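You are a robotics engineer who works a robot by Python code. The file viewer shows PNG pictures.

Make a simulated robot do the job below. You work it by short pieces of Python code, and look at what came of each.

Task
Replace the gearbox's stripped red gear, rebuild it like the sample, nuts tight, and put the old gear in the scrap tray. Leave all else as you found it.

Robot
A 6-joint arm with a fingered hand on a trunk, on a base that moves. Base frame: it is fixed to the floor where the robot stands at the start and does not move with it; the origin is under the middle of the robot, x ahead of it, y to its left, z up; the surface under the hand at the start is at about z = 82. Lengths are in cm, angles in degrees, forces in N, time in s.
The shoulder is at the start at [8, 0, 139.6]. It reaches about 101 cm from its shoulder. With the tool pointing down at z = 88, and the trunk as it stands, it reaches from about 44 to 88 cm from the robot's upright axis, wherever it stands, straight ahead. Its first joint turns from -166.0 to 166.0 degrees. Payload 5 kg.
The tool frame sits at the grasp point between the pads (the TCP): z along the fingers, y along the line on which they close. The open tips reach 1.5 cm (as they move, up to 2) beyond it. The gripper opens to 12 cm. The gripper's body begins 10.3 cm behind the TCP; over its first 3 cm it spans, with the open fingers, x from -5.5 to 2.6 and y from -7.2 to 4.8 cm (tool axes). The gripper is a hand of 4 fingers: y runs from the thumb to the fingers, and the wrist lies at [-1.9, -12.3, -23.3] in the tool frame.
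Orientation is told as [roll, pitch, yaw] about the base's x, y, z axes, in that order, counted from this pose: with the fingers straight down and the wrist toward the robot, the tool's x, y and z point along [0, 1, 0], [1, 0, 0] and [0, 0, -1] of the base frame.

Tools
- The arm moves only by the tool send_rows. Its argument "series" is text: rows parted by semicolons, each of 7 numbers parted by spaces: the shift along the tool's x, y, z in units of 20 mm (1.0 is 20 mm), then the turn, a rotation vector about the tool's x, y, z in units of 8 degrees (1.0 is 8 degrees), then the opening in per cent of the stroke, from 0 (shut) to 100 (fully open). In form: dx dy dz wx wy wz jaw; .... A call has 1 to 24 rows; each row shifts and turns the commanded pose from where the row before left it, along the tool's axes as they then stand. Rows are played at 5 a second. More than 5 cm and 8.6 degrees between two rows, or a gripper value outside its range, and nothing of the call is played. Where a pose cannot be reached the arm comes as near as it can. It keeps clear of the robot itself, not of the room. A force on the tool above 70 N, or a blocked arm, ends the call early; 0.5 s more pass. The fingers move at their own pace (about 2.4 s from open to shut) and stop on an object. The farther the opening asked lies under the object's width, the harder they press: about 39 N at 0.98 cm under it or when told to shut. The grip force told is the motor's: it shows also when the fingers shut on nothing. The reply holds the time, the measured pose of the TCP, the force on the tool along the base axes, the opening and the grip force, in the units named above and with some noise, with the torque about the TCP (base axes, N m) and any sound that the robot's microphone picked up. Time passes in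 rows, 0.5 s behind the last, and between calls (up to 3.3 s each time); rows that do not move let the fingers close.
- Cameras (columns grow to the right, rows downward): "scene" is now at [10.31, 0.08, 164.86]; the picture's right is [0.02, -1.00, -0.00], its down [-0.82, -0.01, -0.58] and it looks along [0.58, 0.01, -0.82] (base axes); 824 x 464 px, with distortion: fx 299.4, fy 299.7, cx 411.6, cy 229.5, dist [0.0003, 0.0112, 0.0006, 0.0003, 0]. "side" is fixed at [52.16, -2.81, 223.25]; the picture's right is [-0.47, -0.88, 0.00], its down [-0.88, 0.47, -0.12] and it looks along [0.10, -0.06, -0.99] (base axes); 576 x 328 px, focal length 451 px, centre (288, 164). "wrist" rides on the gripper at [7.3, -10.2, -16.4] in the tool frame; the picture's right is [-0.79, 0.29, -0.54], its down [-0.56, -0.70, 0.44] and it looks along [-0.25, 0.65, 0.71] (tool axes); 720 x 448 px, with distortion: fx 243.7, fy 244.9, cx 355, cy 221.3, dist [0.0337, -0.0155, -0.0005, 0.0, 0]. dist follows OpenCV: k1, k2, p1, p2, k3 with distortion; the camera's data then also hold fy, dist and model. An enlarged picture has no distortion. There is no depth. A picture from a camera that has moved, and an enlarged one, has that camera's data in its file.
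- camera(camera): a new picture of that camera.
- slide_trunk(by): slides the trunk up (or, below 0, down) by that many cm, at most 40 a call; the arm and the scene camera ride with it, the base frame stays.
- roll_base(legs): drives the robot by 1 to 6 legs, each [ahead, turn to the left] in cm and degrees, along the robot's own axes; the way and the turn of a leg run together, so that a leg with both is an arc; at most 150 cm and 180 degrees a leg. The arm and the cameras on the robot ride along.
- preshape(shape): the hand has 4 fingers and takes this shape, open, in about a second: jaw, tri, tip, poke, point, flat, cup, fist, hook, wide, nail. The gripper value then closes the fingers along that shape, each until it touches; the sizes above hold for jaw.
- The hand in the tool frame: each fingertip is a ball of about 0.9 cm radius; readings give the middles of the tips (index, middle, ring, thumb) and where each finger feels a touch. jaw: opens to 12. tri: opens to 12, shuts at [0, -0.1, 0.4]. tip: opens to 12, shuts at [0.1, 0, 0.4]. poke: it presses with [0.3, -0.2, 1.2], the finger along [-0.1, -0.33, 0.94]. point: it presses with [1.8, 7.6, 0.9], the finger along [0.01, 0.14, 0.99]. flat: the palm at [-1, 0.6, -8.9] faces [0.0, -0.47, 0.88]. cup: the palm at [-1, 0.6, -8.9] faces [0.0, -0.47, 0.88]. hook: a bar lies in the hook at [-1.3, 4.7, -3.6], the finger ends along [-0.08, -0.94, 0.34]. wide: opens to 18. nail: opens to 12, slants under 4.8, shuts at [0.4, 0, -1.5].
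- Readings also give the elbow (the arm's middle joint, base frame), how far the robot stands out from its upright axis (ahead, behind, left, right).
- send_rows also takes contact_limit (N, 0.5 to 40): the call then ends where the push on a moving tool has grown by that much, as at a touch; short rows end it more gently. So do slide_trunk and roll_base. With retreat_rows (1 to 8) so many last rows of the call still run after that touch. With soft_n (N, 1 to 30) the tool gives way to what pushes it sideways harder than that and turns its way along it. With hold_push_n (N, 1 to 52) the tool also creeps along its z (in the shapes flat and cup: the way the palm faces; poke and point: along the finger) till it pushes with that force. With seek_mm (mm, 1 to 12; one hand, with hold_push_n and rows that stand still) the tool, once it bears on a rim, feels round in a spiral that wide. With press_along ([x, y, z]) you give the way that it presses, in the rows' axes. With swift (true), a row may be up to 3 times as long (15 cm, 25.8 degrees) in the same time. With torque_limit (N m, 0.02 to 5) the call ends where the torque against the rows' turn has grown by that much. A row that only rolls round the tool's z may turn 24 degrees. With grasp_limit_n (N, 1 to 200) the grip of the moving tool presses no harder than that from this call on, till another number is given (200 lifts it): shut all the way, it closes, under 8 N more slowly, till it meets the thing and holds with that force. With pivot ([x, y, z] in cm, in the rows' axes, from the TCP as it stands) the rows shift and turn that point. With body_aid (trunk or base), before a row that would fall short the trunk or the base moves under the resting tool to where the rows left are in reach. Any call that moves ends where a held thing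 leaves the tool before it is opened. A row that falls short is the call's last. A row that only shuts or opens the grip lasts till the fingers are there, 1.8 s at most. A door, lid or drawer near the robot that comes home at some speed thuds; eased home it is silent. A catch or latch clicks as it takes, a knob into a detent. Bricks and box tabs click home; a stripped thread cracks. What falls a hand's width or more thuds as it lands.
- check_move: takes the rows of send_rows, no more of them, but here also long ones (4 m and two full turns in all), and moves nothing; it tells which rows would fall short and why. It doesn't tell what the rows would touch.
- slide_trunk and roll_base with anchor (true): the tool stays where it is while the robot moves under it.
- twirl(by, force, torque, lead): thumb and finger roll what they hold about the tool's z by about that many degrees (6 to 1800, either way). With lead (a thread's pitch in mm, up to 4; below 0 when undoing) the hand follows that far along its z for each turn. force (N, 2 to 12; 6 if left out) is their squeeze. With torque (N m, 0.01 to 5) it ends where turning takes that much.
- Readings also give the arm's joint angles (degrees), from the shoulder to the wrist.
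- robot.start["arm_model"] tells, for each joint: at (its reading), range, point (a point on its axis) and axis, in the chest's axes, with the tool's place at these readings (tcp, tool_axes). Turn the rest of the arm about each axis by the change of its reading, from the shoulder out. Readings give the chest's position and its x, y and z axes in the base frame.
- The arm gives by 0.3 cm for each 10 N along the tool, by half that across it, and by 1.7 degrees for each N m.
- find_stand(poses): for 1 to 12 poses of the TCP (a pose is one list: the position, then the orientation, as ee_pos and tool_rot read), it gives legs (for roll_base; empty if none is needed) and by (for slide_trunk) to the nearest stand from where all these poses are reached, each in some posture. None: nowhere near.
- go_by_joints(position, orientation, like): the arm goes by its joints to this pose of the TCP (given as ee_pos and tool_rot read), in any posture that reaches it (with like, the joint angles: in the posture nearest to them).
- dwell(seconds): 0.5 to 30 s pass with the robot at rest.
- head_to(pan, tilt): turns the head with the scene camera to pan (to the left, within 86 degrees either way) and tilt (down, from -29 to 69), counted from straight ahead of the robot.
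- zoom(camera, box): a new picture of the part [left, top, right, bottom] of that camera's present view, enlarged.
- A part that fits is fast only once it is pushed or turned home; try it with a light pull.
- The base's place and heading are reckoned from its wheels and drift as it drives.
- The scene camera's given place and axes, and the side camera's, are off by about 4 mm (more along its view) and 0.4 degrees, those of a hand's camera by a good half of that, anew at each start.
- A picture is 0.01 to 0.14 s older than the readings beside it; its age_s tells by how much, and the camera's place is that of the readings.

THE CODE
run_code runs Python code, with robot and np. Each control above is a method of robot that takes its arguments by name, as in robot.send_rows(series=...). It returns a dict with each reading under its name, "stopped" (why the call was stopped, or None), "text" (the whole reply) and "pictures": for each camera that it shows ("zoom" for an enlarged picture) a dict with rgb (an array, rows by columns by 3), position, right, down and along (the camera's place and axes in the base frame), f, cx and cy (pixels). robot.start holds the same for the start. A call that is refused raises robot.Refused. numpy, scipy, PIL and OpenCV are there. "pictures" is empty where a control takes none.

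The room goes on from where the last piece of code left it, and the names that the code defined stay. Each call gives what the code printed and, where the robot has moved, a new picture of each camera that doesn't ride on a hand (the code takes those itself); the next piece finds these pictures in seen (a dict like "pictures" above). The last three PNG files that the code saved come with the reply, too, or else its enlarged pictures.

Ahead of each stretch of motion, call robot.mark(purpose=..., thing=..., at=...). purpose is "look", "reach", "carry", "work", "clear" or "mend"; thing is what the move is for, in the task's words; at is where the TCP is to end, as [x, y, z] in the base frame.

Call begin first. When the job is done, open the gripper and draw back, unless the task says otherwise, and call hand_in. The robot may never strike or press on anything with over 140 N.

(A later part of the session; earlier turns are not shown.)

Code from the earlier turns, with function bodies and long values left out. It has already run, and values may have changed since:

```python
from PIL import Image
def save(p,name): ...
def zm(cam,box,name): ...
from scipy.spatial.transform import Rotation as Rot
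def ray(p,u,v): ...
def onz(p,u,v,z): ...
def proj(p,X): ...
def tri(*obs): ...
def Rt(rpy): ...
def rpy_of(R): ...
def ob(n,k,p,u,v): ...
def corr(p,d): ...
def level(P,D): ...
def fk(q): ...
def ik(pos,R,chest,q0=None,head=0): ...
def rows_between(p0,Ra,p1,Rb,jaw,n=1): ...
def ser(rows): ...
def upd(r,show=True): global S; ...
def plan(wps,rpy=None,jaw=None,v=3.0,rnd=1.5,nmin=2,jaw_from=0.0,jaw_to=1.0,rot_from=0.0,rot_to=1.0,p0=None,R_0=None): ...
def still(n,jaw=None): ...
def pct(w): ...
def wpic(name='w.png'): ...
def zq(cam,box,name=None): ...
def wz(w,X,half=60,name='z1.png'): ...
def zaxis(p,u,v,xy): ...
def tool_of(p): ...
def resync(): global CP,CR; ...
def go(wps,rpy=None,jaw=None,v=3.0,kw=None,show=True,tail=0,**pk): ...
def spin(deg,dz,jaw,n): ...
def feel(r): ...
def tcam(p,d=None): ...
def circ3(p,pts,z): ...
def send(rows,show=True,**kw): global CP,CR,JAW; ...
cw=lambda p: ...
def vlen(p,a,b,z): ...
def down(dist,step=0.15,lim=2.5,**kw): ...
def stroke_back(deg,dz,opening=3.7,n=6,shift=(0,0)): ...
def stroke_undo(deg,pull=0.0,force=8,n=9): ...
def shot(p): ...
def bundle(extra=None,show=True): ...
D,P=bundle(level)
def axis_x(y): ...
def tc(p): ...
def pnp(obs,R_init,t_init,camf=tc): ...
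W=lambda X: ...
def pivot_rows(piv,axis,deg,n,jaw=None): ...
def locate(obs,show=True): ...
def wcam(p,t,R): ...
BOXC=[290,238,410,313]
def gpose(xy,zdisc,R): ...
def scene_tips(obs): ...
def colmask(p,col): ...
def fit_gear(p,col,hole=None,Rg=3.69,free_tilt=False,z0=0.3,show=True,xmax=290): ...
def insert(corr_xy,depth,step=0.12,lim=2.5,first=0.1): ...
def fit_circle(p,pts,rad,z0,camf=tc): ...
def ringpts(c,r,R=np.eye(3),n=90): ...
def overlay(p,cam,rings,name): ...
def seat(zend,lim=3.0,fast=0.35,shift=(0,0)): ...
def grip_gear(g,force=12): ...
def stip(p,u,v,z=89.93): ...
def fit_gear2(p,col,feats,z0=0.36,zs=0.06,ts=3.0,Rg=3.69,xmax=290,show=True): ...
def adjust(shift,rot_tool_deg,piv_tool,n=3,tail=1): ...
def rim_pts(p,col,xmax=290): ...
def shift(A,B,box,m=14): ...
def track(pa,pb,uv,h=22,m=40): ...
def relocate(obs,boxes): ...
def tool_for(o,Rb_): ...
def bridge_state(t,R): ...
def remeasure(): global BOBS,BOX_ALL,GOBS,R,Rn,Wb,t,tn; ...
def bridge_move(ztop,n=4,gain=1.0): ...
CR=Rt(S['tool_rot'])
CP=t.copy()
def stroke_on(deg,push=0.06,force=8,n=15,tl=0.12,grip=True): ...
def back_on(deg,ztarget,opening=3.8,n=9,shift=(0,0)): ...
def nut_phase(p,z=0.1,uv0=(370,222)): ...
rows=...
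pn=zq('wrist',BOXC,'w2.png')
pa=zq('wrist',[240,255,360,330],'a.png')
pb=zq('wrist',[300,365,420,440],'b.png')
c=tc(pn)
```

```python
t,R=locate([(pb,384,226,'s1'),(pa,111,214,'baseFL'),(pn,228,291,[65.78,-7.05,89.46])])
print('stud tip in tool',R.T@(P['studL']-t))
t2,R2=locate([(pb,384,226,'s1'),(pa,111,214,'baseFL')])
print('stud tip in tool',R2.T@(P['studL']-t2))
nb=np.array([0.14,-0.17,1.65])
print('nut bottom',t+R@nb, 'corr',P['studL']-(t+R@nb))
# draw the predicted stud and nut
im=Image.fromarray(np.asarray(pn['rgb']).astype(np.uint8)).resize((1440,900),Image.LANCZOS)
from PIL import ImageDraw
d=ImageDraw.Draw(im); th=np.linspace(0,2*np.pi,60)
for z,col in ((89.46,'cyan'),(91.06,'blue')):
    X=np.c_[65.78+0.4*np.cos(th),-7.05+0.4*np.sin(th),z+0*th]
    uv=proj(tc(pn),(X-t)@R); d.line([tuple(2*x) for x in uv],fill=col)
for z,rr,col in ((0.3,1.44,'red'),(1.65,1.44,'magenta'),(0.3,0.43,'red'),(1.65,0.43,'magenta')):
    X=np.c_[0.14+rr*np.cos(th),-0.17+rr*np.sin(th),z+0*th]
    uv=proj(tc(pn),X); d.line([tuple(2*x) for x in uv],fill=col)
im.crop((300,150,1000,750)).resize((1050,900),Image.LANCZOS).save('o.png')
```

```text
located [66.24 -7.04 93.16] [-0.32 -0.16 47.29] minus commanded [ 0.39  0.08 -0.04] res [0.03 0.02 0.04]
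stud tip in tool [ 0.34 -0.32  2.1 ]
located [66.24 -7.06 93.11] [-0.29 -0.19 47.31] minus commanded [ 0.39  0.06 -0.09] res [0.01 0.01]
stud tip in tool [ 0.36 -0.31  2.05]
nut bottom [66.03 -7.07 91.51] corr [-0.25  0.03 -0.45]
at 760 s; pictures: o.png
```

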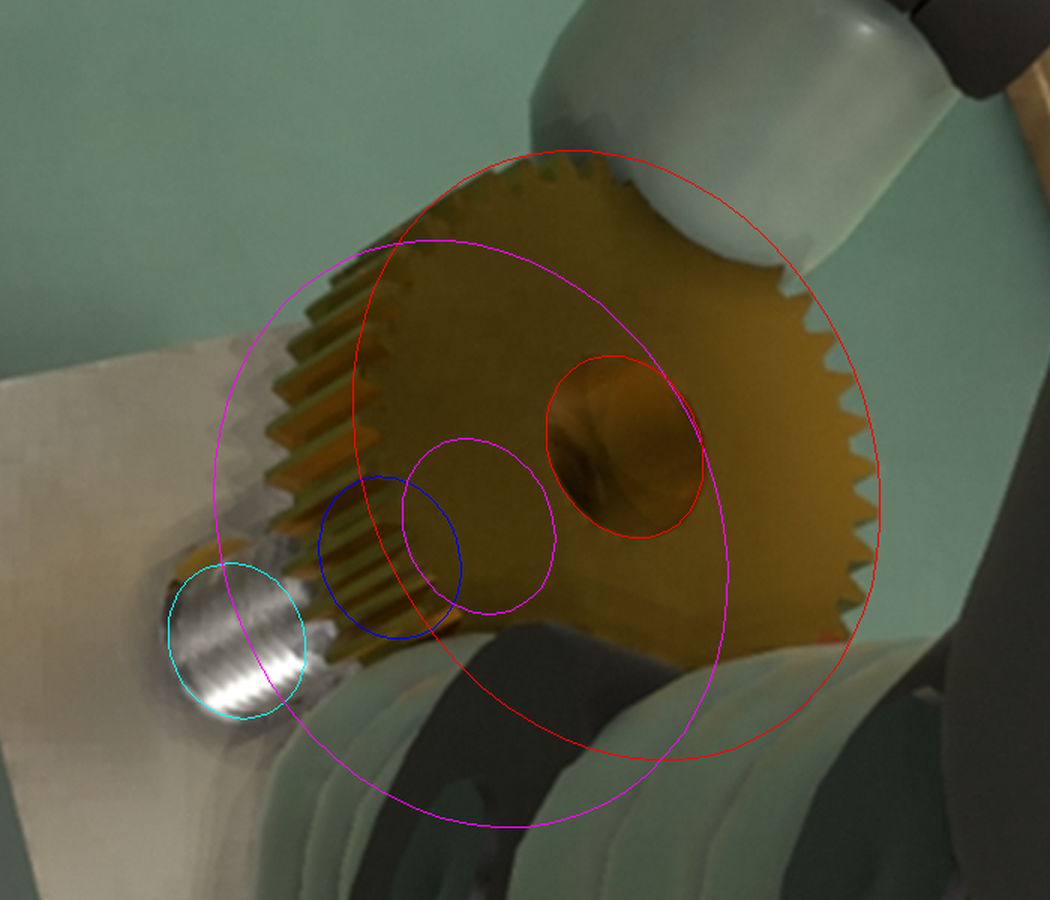

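```python
robot.mark(purpose='carry',thing='left nut',at=[65.57,-7.09,92.95])
d=CR.T@np.array([-0.28,0.03,-0.22])/2
r=send([np.r_[d/2,0,0,0,0]]*2+still(2))
pn=zq('wrist',BOXC,'w2.png'); pa=zq('wrist',[240,255,360,330],'a.png'); pb=zq('wrist',[300,365,420,440],'b.png')
```

```text
time_s 760.5 | ee_pos [65.84, -7.1, 92.89] | tool_rot [-0.3, -0.1, 47.3] | contact_force [-0.7, 0.2, 0.4] | torque [0.02, 0.0, 0.0] | grip_width 2.06 | finger_force 9.5 | stopped None
    mean force: [0.36, -0.23, -0.71] / touch: [[0.18, 1.26, 0.51], -, -, [0.01, -1.44, 0.43]] / joints allow a turn about the tool's z of: [140.0, -50.0]
    commanded [65.57 -7.09 92.98] read - commanded [ 0.27 -0.01 -0.09] [-0.13 -0.29 -0.7 ]
at 761 s; pictures: scene, side, w2.png, a.png, b.png
```

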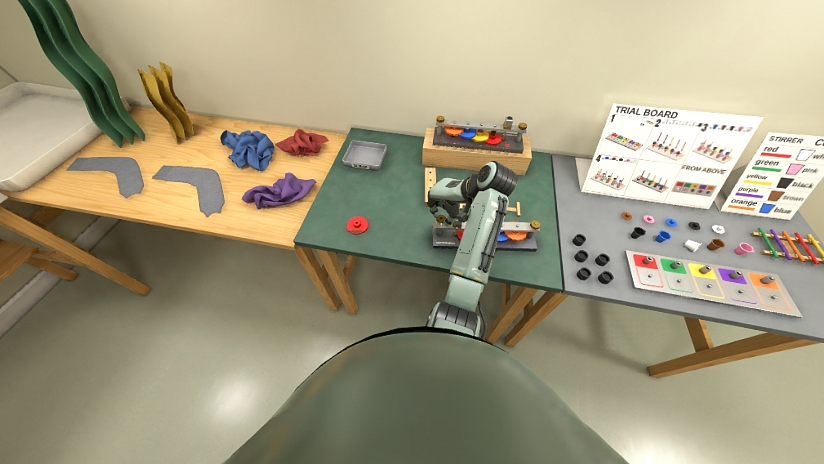

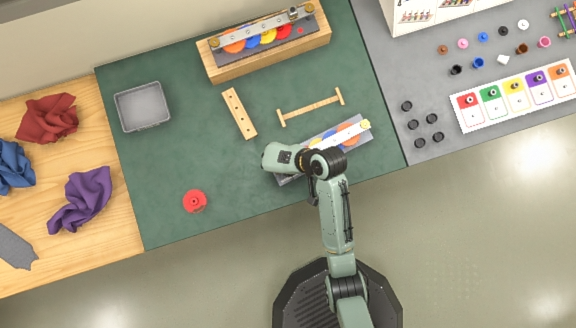

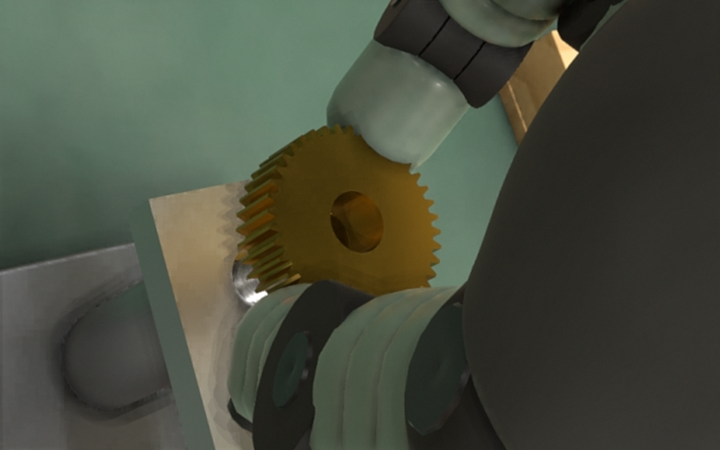

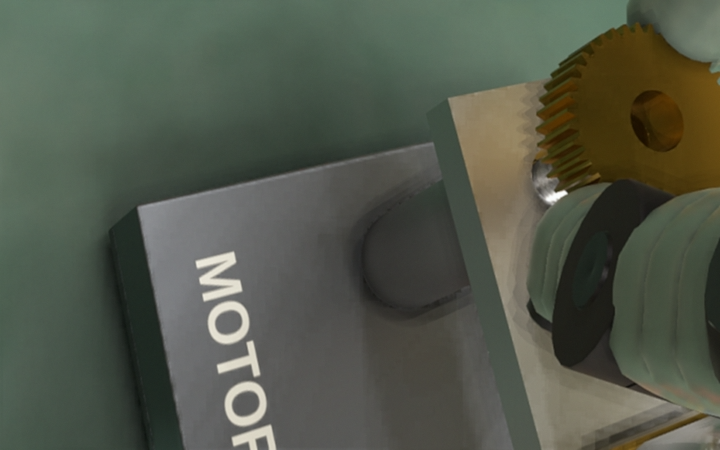

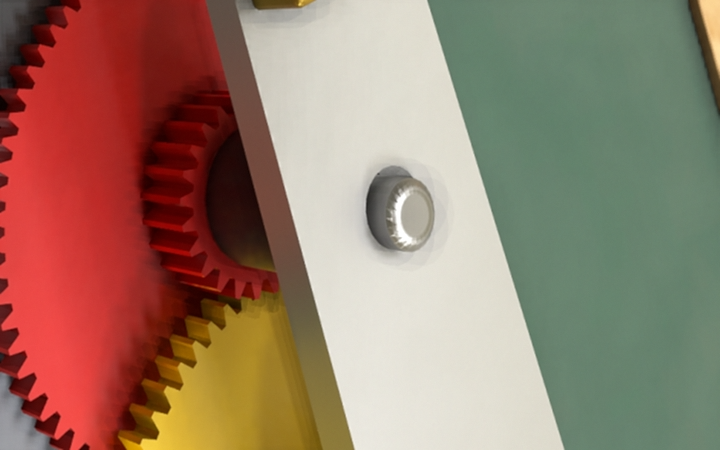

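```python
t,R=locate([(pb,415,214,'s1'),(pa,138,207,'baseFL')])
q=onz(tc(pn),357,222,0.3); print(q)
print('stud tip in tool',R.T@(P['studL']-t))
nb=np.r_[q[:2],1.65]
print('nut bottom',t+R@nb, 'corr',P['studL']-(t+R@nb))
```

```text
located [65.87 -7.03 92.9 ] [-0.28 -0.13 47.32] minus commanded [ 0.3   0.06 -0.08] res [0.01 0.01]
[ 0.17 -0.16  0.3 ]
stud tip in tool [ 0.07 -0.07  1.84]
nut bottom [65.64 -7.04 91.24] corr [ 0.13 -0.01 -0.19]
at 761 s; pictures: none, as the robot has not moved
```

```python
robot.mark(purpose='carry',thing='left nut',at=[65.67,-7.1,91.75])
r=insert((0.1,-0.01),1.6,step=0.11,lim=2.0,first=0.03)
pn=zq('wrist',BOXC,'w2.png')
```

```text
time_s 764.3 | ee_pos [65.89, -7.11, 91.58] | tool_rot [-0.3, -0.2, 47.3] | contact_force [0.2, -0.2, 0.3] | torque [0.0, -0.04, 0.02] | grip_width 2.04 | finger_force 9.1 | stopped stopped in row 16: the force on the tool changed by as much as was asked; the commanded pose now lies on the row's line, as far along as the tool got
    touch: [[0.11, 1.34, 0.51], -, -, [0.22, -1.38, 0.47]] / joints allow a turn about the tool's z of: [150.0, -50.0] / stopped in row 16: the force on the tool changed by as much as was asked; the commanded pose now lies on the row's line, as far along as the tool got
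    commanded [65.67 -7.1  91.58] read - commanded [ 0.22 -0.01  0.  ] [-0.05 -0.36 -0.7 ]
at 764 s; pictures: scene, side, w2.png
```

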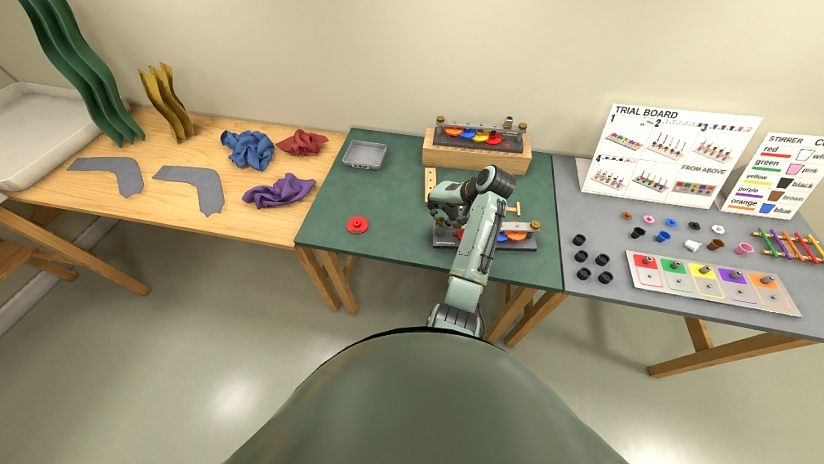

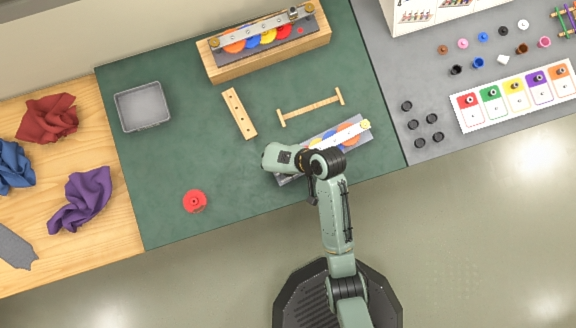

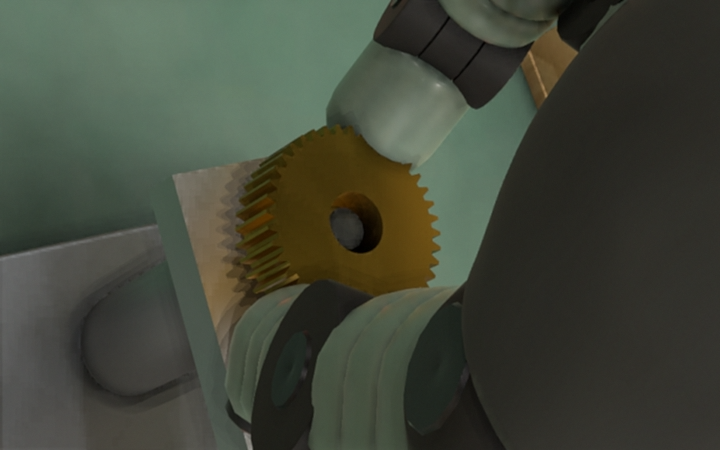

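```python
def spinp(deg,dz,jaw,n,piv=(0,0)):
    t=np.linspace(0,1,n+1); s=0.5*t+0.5*(3*t*t-2*t**3); rows=[]; pv=np.r_[piv,0]
    for d in np.diff(s):
        Rz=Rot.from_rotvec([0,0,np.radians(deg*d)]).as_matrix(); sh=pv-Rz@pv
        rows.append(np.r_[sh[0]/2,sh[1]/2,-dz*d/2,0,0,deg*d/8,jaw])
    return rows
def rep(r): print('grip',r['grip_width'],r['finger_force'],r['ee_pos'],r['tool_rot'],r['contact_force'],feel(r),'Tz',r['torque'][2],r['stopped'] and r['stopped'][:90], [l for l in r['text'].split('\n') if 'sound' in l or 'heard' in l],'CP',CP)
robot.mark(purpose='work',thing='left thumb nut',at=[65.5,-7.0,91.45])
r=send(spinp(96,-(0.125*96/360+0.09),0,12,piv=(0.14,-0.14)),show=False,torque_limit=0.12); rep(r); nL=96
pn=zq('wrist',BOXC,'w2.png')
```

```text
grip 2.03 8.8 [65.89, -7.23, 91.62] [-0.2, -0.2, -48.4] [-1.5, 1.5, 0.2] {'touch': [[0.12, 1.17, 0.43], None, None, [0.13, -1.42, 0.45]]} Tz 0.04 None [] CP [65.46 -7.31 91.46]
at 767 s; pictures: scene, side, w2.png
```

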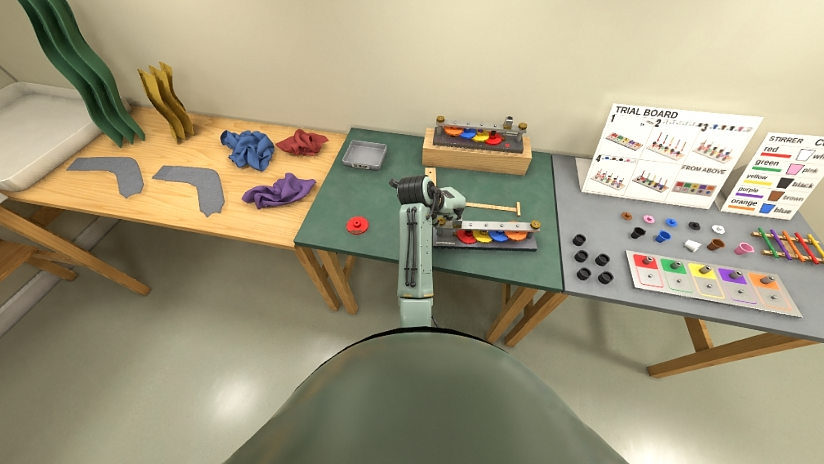

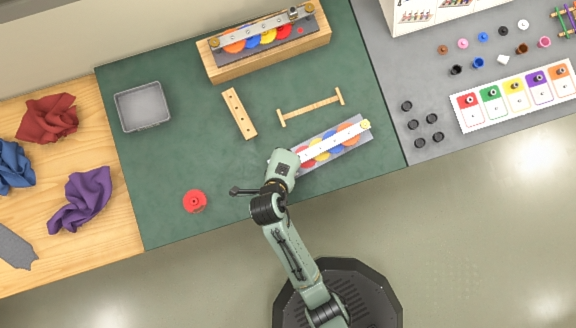

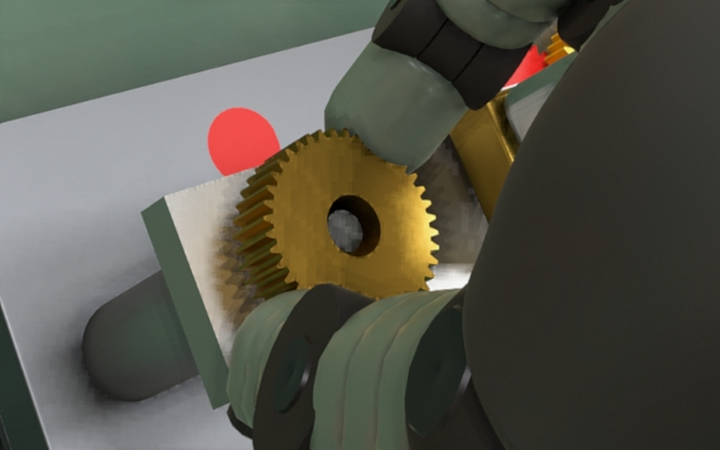

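```python
def back2(deg,target,opening=3.8,n=7):
    d=np.array(target)-CP
    send(still(1,pct(opening)),show=False) if False else None
    rows=[np.r_[0,0,0,0,0,0,pct(opening)]]
    t=np.linspace(0,1,n+1); s=0.5*t+0.5*(3*t*t-2*t**3); R=CR.copy()
    for ds in np.diff(s):
        rows.append(np.r_[R.T@(d*ds)/2,0,0,-deg*ds/8,pct(opening)]); R=R@Rot.from_rotvec([0,0,np.radians(-deg*ds)]).as_matrix()
    return send(rows,show=False)
try:
    r=back2(96,(65.56,-7.1,91.38))
except robot.Refused as e:
    print('refused',e); r=back2(96,(65.56,-7.1,91.38),n=14)
rep(r)
pa=zq('wrist',BOXC,'w1.png')
```

```text
grip 3.53 0.1 [65.99, -7.12, 91.53] [-0.2, 0.1, 47.7] [0.3, 0.1, -0.3] {} Tz -0.01 None [] CP [65.56 -7.1  91.38]
at 770 s; pictures: scene, side, w1.png
```

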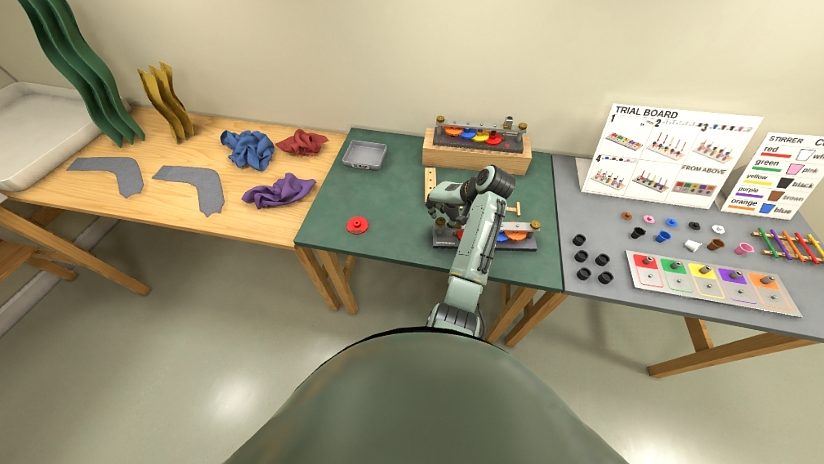

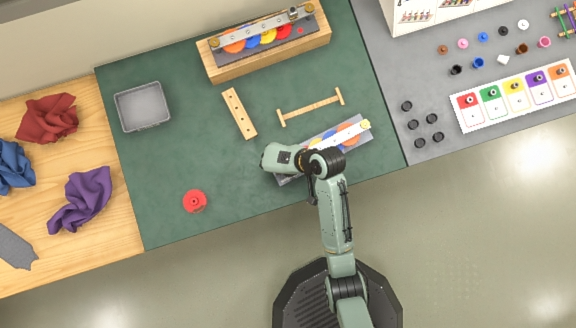

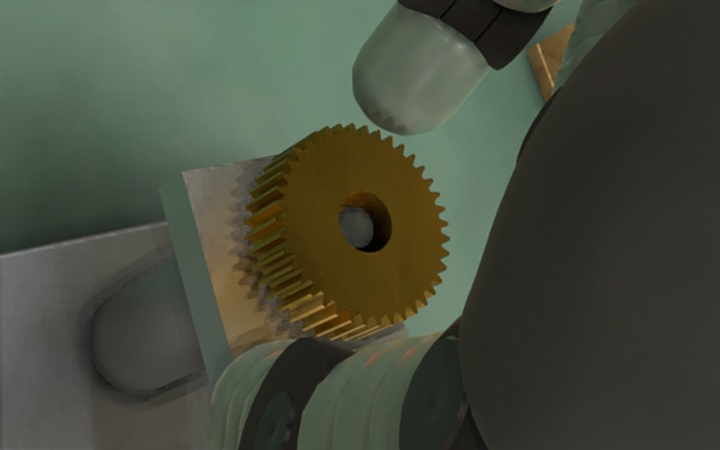

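```python
def stroke2(deg,push,force=8,n=10,tl=0.12,piv=(0.05,-0.08)):
    send(still(1,0),show=False,grasp_limit_n=force)
    r=send(spinp(deg,-(0.125*deg/360+push),0,n,piv),show=False,torque_limit=tl); rep(r); return r
for i in range(4):
    if i: back2(96,(65.56,-7.1,91.38-0.125*(nL-96)/360))
    r=stroke2(96,0.05); nL+=96
    if r['stopped']: break
print(nL)
pn=zq('wrist',BOXC,'w2.png')
```

```text
grip 2.28 8.2 [65.84, -7.24, 91.4] [0.3, -0.2, -48.5] [-1.2, -0.7, 1.6] {'touch': [[0.19, 1.28, 0.47], None, None, [-0.14, -1.45, 0.33]]} Tz 0.02 None [] CP [65.49 -7.22 91.3 ]
grip 2.21 7.8 [65.84, -7.29, 91.41] [0.0, -0.3, -48.7] [-1.5, 0.7, 1.6] {'touch': [[0.03, 1.31, 0.45], None, None, [0.02, -1.48, 0.42]]} Tz 0.04 None [] CP [65.49 -7.22 91.26]
grip 2.11 8.3 [65.86, -7.31, 91.4] [0.3, -0.5, -48.5] [-0.2, -0.3, 1.2] {'touch': [[0.34, 1.18, 0.43], None, None, [-0.08, -1.51, 0.27]]} Tz 0.04 None [] CP [65.49 -7.22 91.23]
grip 2.31 8.5 [65.86, -7.27, 91.37] [0.0, -0.4, -48.6] [-2.2, 1.6, 0.3] {'touch': [[0.15, 1.24, 0.53], None, None, [0.12, -1.42, 0.26]]} Tz 0.06 None [] CP [65.49 -7.22 91.2 ]
480
at 795 s; pictures: scene, side, w2.png
```

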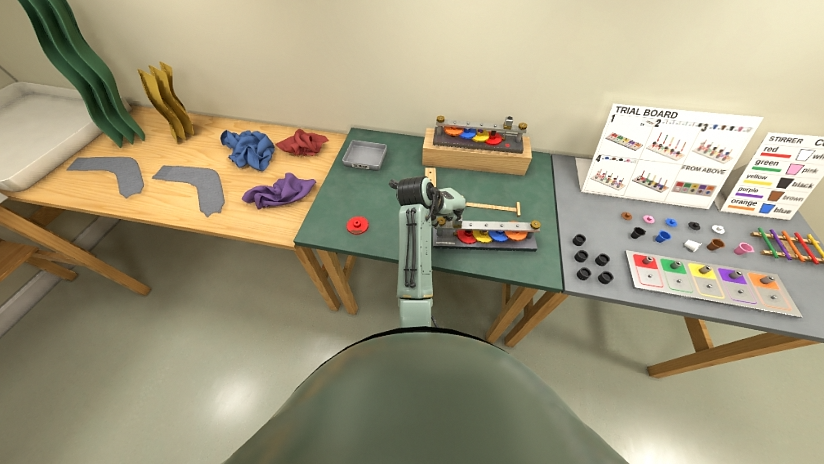

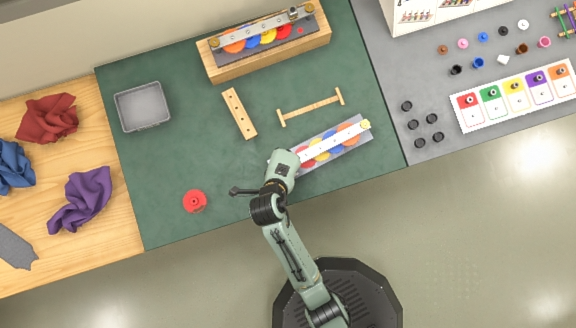

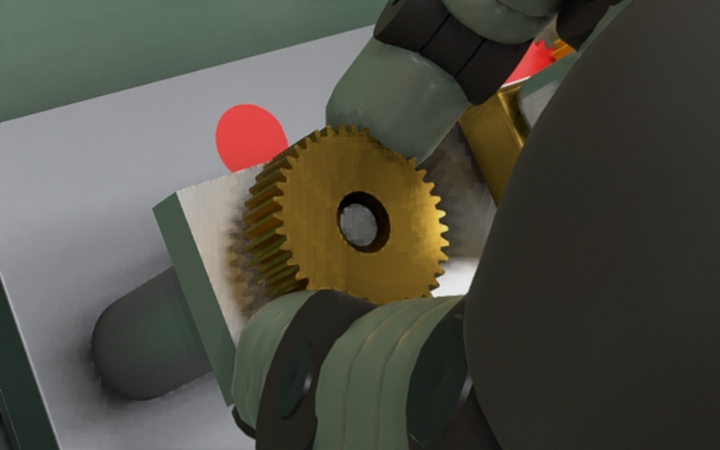

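```python
for i in range(8):
    back2(96,(65.54,-7.07,max(91.02,91.36-0.125*(nL-96)/360)))
    r=stroke2(96,0.02,force=9); nL+=96
    if r['stopped']: break
print(nL)
pn=zq('wrist',BOXC,'w2.png')
```

```text
grip 2.43 9.2 [65.91, -7.28, 91.24] [-0.1, 0.0, -48.3] [1.7, 0.5, 0.1] {'touch': [[0.26, 1.28, 0.43], None, None, [-0.06, -1.51, 0.31]]} Tz 0.03 None [] CP [65.47 -7.19 91.17]
grip 2.34 8.6 [65.95, -7.25, 91.27] [0.1, -0.6, -48.5] [-1.3, 0.5, 0.1] {'touch': [[0.04, 1.33, 0.46], None, None, [0.06, -1.44, 0.28]]} Tz 0.06 None [] CP [65.47 -7.19 91.14]
grip 2.32 8.7 [65.73, -7.28, 91.17] [0.0, -0.5, -48.7] [1.4, 1.1, 1.0] {'touch': [[0.21, 1.31, 0.48], None, None, [-0.18, -1.49, 0.48]]} Tz 0.02 None [] CP [65.47 -7.19 91.11]
grip 2.02 8.7 [65.84, -7.16, 91.1] [0.1, -0.1, -48.5] [-0.2, 1.0, 0.8] {'touch': [[0.12, 1.16, 0.42], None, None, [0.09, -1.41, 0.36]]} Tz 0.05 None [] CP [65.47 -7.19 91.07]
grip 2.32 7.8 [65.78, -7.23, 90.99] [0.0, -0.4, -48.6] [-0.8, 0.9, 0.1] {'touch': [[0.09, 1.42, 0.67], None, None, [0.17, -1.55, 0.37]]} Tz 0.01 None [] CP [65.47 -7.19 91.04]
grip 2.26 9.4 [66.12, -7.2, 90.93] [0.4, -0.5, -42.4] [2.2, 0.7, 2.4] {'touch': [[0.09, 1.29, 0.72], None, None, [-0.11, -1.65, 0.29]]} Tz -0.01 stopped in row 10: the torque grew by the amount asked; the commanded pose is now the meas [] CP [66.12 -7.2  90.93]
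1056
at 837 s; pictures: scene, side, w2.png
```

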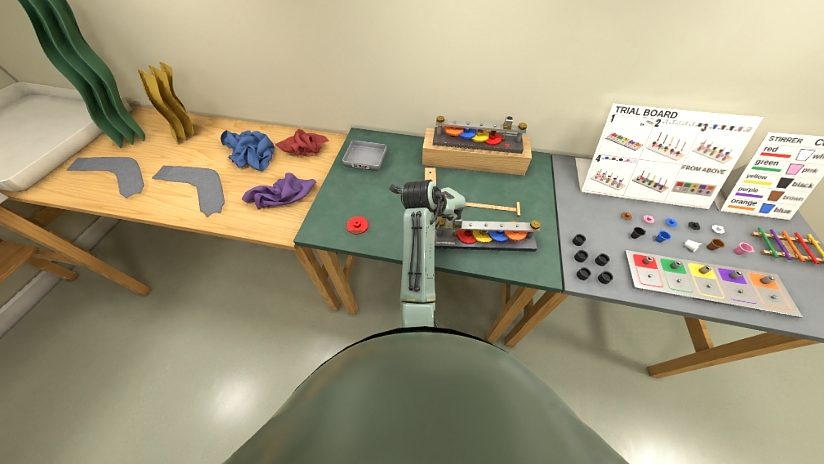

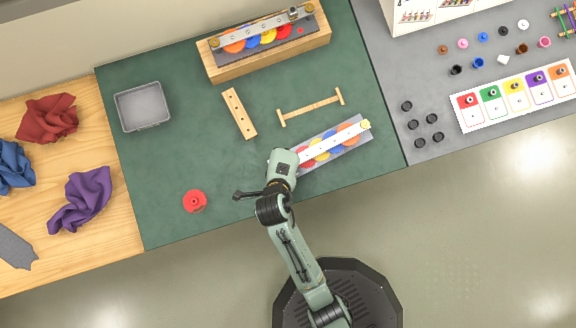

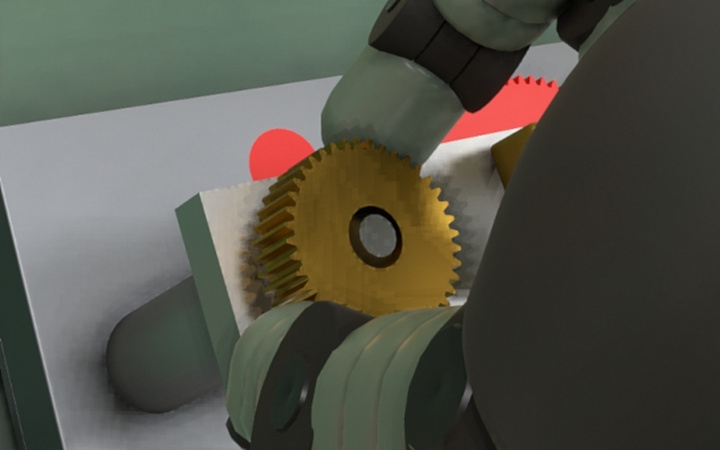

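```python
r=back2(90,(65.83,-7.1,91.22)); rep(r); nL-=6
pn=zq('wrist',BOXC,'w2.png')
print(nut_phase(pn))
```

```text
grip 3.98 0.1 [65.65, -7.19, 91.38] [-0.8, -0.2, 47.5] [0.2, -0.1, 0.7] {} Tz 0.02 None [] CP [65.83 -7.1  91.22]
(1.44, np.float64(0.035), array([ 0.13, -0.29]))
at 840 s; pictures: scene, side, w2.png
```

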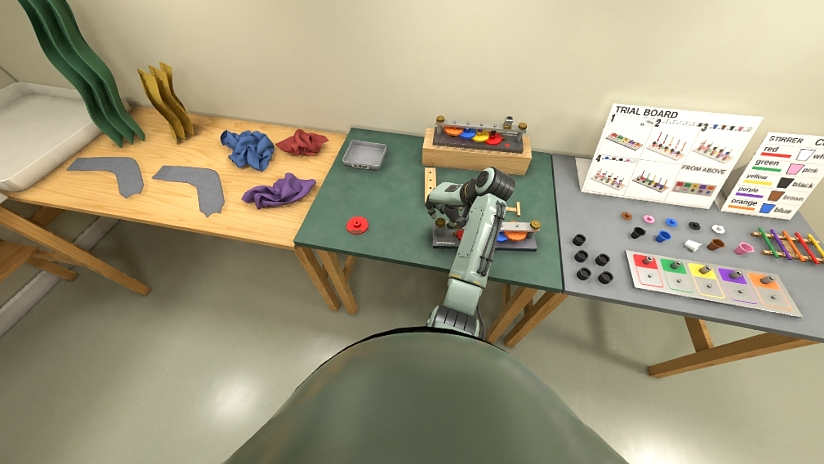

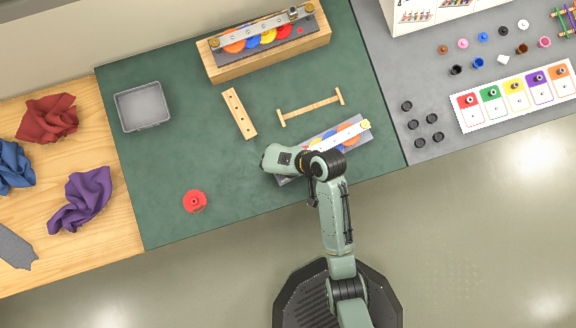

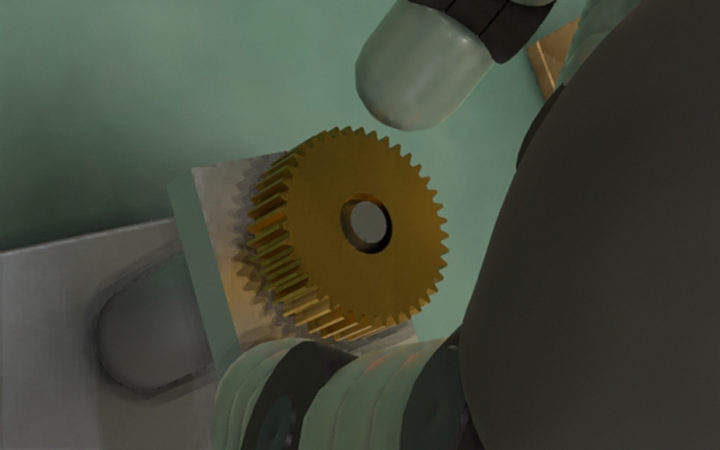

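```python
for i in range(4):
    if i: back2(96,(65.85,-7.08,91.2))
    r=stroke2(96,0.0,force=11,tl=0.13); nL+=96
    if r['stopped']: break
print(nL)
pn=zq('wrist',BOXC,'w2.png')
```

```text
grip 2.31 10.8 [65.61, -7.2, 91.35] [0.4, -0.7, -48.5] [2.4, 1.5, 1.3] {'touch': [[0.08, 1.44, 0.52], None, None, [0.13, -1.29, 0.33]]} Tz 0.03 None [] CP [65.76 -7.22 91.18]
grip 2.15 10.9 [65.7, -7.22, 91.31] [0.6, -0.5, -48.7] [3.5, -0.4, 0.8] {'touch': [[0.2, 1.27, 0.47], None, None, [-0.13, -1.44, 0.33]]} Tz 0.01 None [] CP [65.78 -7.2  91.17]
grip 2.28 11.0 [65.85, -7.16, 91.35] [0.6, -0.6, -48.7] [2.5, 2.0, -0.1] {'touch': [[0.13, 1.3, 0.5], None, None, [0.2, -1.33, 0.27]]} Tz 0.02 None [] CP [65.78 -7.2  91.17]
grip 2.19 11.1 [65.84, -7.23, 91.53] [0.7, -0.7, -48.4] [2.1, 2.2, -0.2] {'touch': [[0.05, 1.47, 0.49], None, None, [0.09, -1.42, 0.41]]} Tz 0.04 None [] CP [65.78 -7.2  91.17]
1434
at 865 s; pictures: scene, side, w2.png
```

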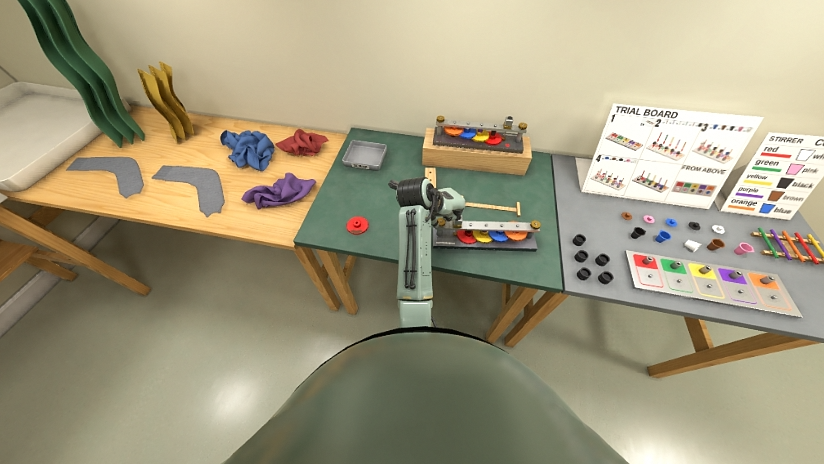

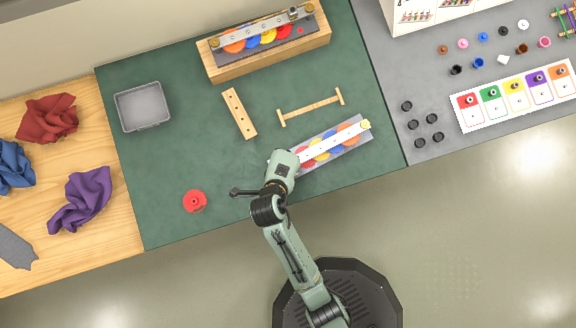

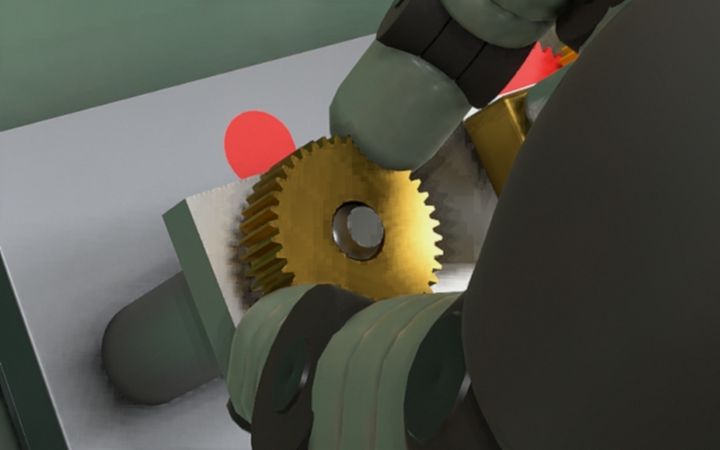

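```python
robot.mark(purpose='work',thing='tighten the left nut',at=[65.85,-7.1,91.05])
r=back2(96,(65.87,-7.08,90.95)); rep(r)
pa=zq('wrist',BOXC,'w1.png')
r=send(still(1,0),show=False,grasp_limit_n=22); rep(r)
def slow(deg,n,piv=(0.05,-0.08)):
    pv=np.r_[piv,0]; Rz=Rot.from_rotvec([0,0,np.radians(deg/n)]).as_matrix(); sh=pv-Rz@pv
    return [np.r_[sh[0]/2,sh[1]/2,0,0,0,deg/n/8,0] for _ in range(n)]
r=send(slow(88,22)+still(2,0),torque_limit=0.19); nL+=88
pn=zq('wrist',BOXC,'w2.png')
```

```text
grip 4.04 0.1 [65.84, -7.12, 91.15] [-0.5, -0.5, 47.8] [0.9, -0.8, 1.0] {} Tz -0.01 None [] CP [65.87 -7.08 90.95]
grip 2.48 21.8 [65.83, -7.13, 91.15] [-0.3, -0.4, 47.5] [0.3, 0.2, 0.5] {'mean force': [0.12, -0.27, 0.17], 'touch': [[0.26, 1.38, 0.45], None, None, [-0.09, -1.23, 0.31]]} Tz 0.0 None [] CP [65.87 -7.08 90.95]
time_s 873.7 | ee_pos [65.97, -7.27, 91.16] | tool_rot [0.3, -0.9, -40.3] | contact_force [-0.4, 3.3, -0.5] | torque [0.01, 0.04, 0.07] | grip_width 2.2 | finger_force 21.7 | stopped None
    mean force: [-0.66, 3.1, -0.05] / touch: [[0.21, 1.3, 0.37], -, -, [0.06, -1.42, 0.3]] / joints allow a turn about the tool's z of: [60.0, -140.0]
    commanded [65.81 -7.19 90.95] read - commanded [ 0.16 -0.08  0.21] [-0.31 -0.24  0.1 ]
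at 874 s; pictures: scene, side, w1.png, w2.png
```

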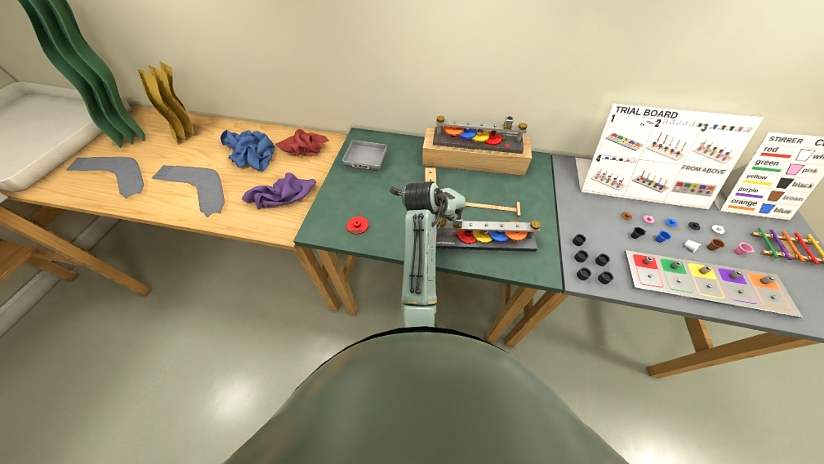

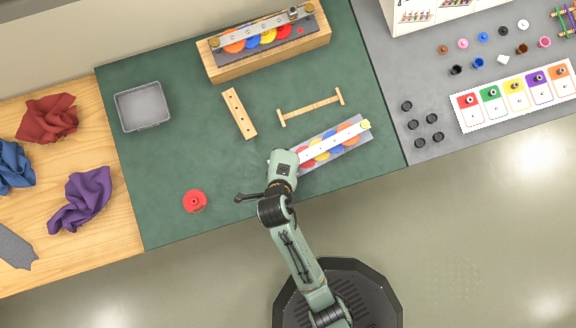

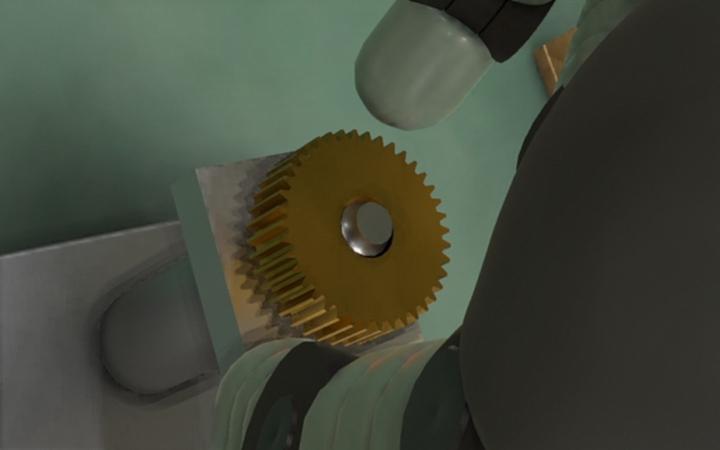

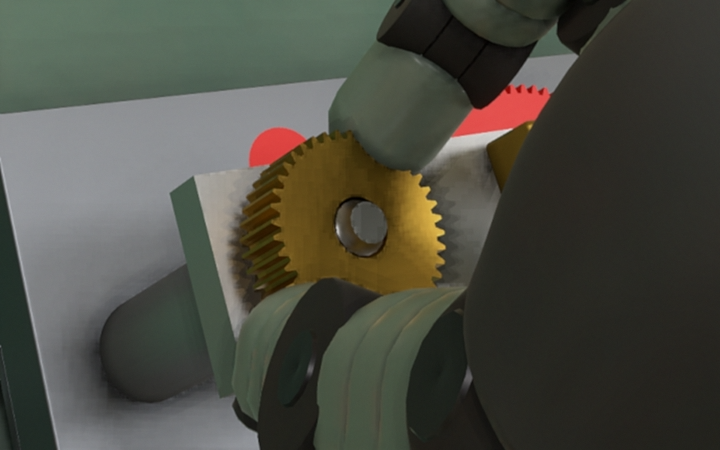

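```python
r=back2(88,(65.87,-7.04,90.93)); rep(r)
r=send(still(1,0),show=False,grasp_limit_n=22); rep(r)
pa=zq('wrist',BOXC,'w1.png')
r=send(slow(80,22)+still(2,0),torque_limit=0.19); nL+=80
pn=zq('wrist',BOXC,'w2.png')
```

```text
grip 3.91 0.0 [65.93, -7.19, 91.13] [-0.6, -0.6, 47.7] [0.2, 0.7, -0.6] {} Tz 0.01 None [] CP [65.87 -7.04 90.93]
grip 2.4 19.7 [65.7, -7.05, 91.04] [-0.4, -0.6, 47.4] [-2.0, 0.5, 0.6] {'mean force': [-0.81, -0.12, 0.28], 'touch': [[-0.08, 1.38, 0.38], None, None, [-0.03, -1.37, 0.42]]} Tz 0.02 None [] CP [65.87 -7.04 90.93]
time_s 883.8 | ee_pos [65.82, -7.43, 91.16] | tool_rot [0.3, -0.6, -19.0] | contact_force [-1.2, -1.5, -1.3] | torque [0.0, -0.01, 0.25] | grip_width 2.2 | finger_force 22.1 | stopped stopped in row 19: the torque grew by the amount asked; the commanded pose is now the measured one
    touch: [[0.1, 1.24, 0.4], -, -, [0.15, -1.45, 0.28]] / joints allow a turn about the tool's z of: [80.0, -120.0] / stopped in row 19: the torque grew by the amount asked; the commanded pose is now the measured one
    commanded [65.84 -7.14 90.93] read - commanded [-0.02 -0.29  0.23] [ 0.13 -0.03 -0.06]
at 884 s; pictures: scene, side, w1.png, w2.png
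```

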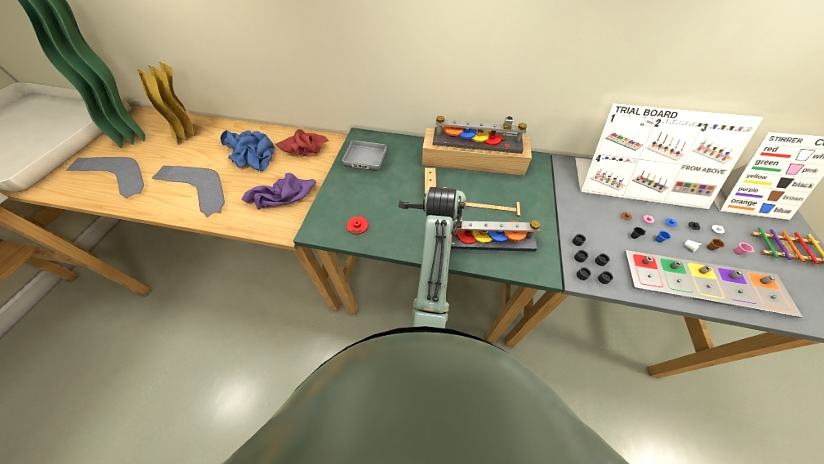

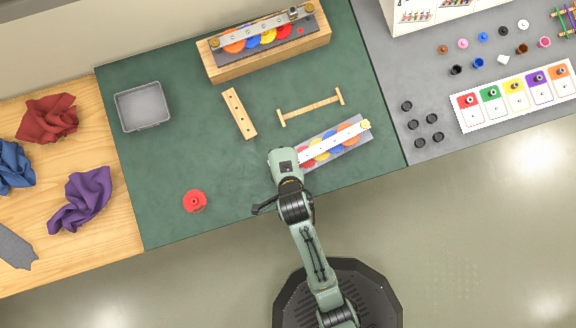

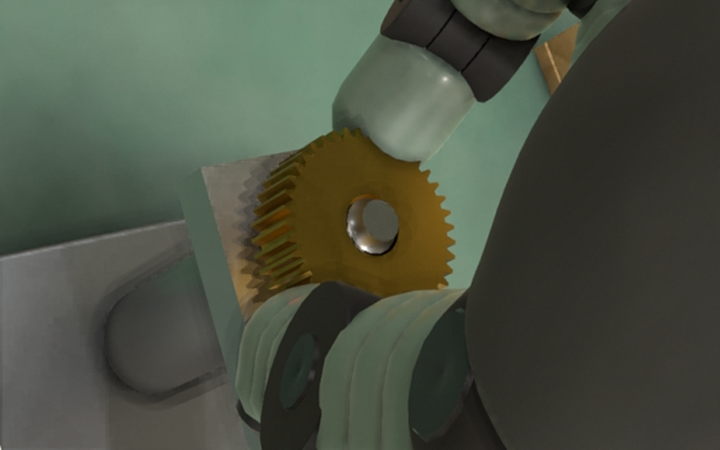

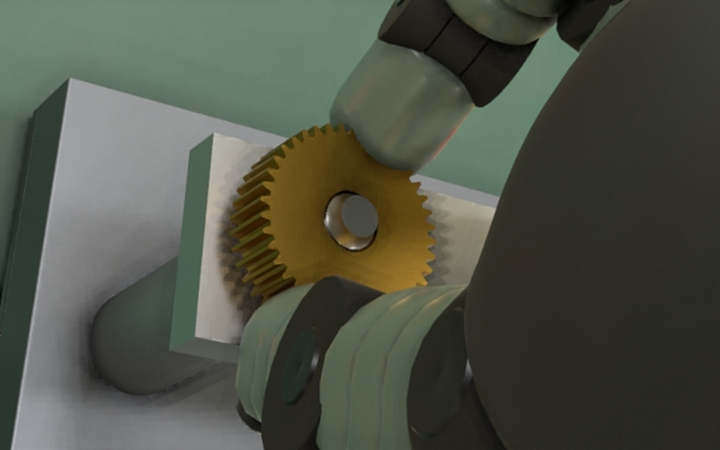

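```python
ph0=nut_phase(pn,z=0.25,uv0=(351,221))
r=send([np.r_[0,0,0,0,0,1.1/8,0]]*3+still(2,0),torque_limit=0.08)
pn2=zq('wrist',BOXC,'w2.png'); print(ph0,nut_phase(pn2,z=0.25,uv0=(351,221))); print(r['text'])
```

```text
time_s 884.9 | ee_pos [65.8, -7.43, 91.15] | tool_rot [0.1, -0.8, -21.9] | contact_force [-0.3, -1.0, -0.4] | torque [0.04, 0.05, 0.26] | grip_width 2.2 | finger_force 22.3 | stopped None
    mean force: [-0.57, 0.26, -0.33] / touch: [[0.11, 1.27, 0.4], -, -, [0.13, -1.39, 0.36]] / joints allow a turn about the tool's z of: [80.0, -120.0]
    commanded [65.84 -7.14 90.93] read - commanded [-0.04 -0.29  0.22] [-0.17 -0.14  0.33]
(1.64, np.float64(0.016), array([ 0.26, -0.19])) (0.05, np.float64(0.015), array([ 0.24, -0.19]))
time_s: 884.9
ee_pos: [65.8, -7.43, 91.15]
tool_rot: [0.1, -0.8, -21.9]
contact_force: [-0.3, -1.0, -0.4]
mean force: [-0.57, 0.26, -0.33]
torque: [0.04, 0.05, 0.26]
grip_width: 2.2
finger_force: 22.3
shape: tip
fingertips: [[0.06, 1.93, 0.36], [-1.09, -0.24, -6.94], [-3.32, -0.38, -7.89], [-0.02, -2.09, 0.32]]
touch: [[0.11, 1.27, 0.4], -, -, [0.13, -1.39, 0.36]]
joint angles: [5.7, 14.6, 0.0, 104.4, -9.8, -82.6, 14.4]
elbow: [22.23, -1.24, 101.12]
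joints allow a turn about the tool's z of: [80.0, -120.0]
trunk travel left (down, up): [-67.5, 16.5]
robot x, y, heading: [0.12, -0.13, 0.2]
stands out: [71.2, 29.6, 33.8, 33.8]
chest position: [0.14, 0.07, 139.61]
chest axes: [[1.0, 0.0001, 0.0], [-0.0001, 1.0, 0.0], [0.0, 0.0, 1.0]]
head pan, tilt: [0.9, 54.8]
at 885 s; pictures: scene, side, w2.png
```

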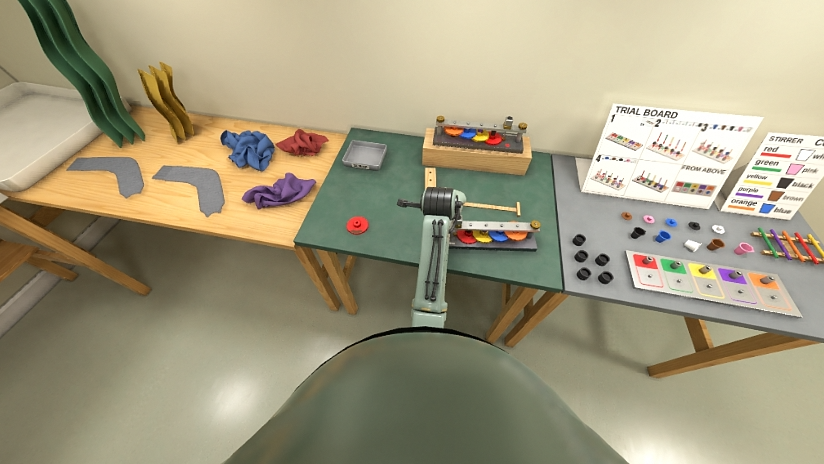

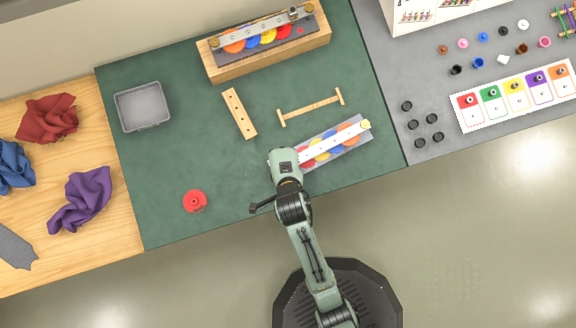

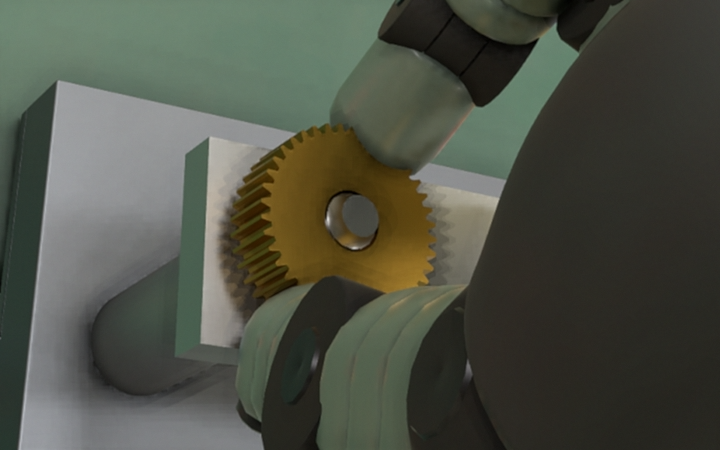

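```python
r=send([np.r_[0,0,0,0,0,1.2/8,0]]*7+still(2,0),torque_limit=0.07)
pn3=zq('wrist',BOXC,'w2.png'); print(nut_phase(pn3,z=0.25,uv0=(351,221)))
```

```text
time_s 887.6 | ee_pos [65.82, -7.39, 91.15] | tool_rot [0.3, -0.6, -30.5] | contact_force [-3.1, 0.4, 0.4] | torque [-0.03, 0.02, 0.3] | grip_width 2.22 | finger_force 21.7 | stopped None
    mean force: [-3.03, -0.14, 0.32] / touch: [[0.04, 1.34, 0.41], -, -, [0.07, -1.45, 0.3]] / joints allow a turn about the tool's z of: [70.0, -130.0]
    commanded [65.84 -7.14 90.93] read - commanded [-0.02 -0.25  0.22] [-0.01 -0.03  0.14]
(2.33, np.float64(0.016), array([ 0.22, -0.07]))
at 888 s; pictures: scene, side, w2.png
```

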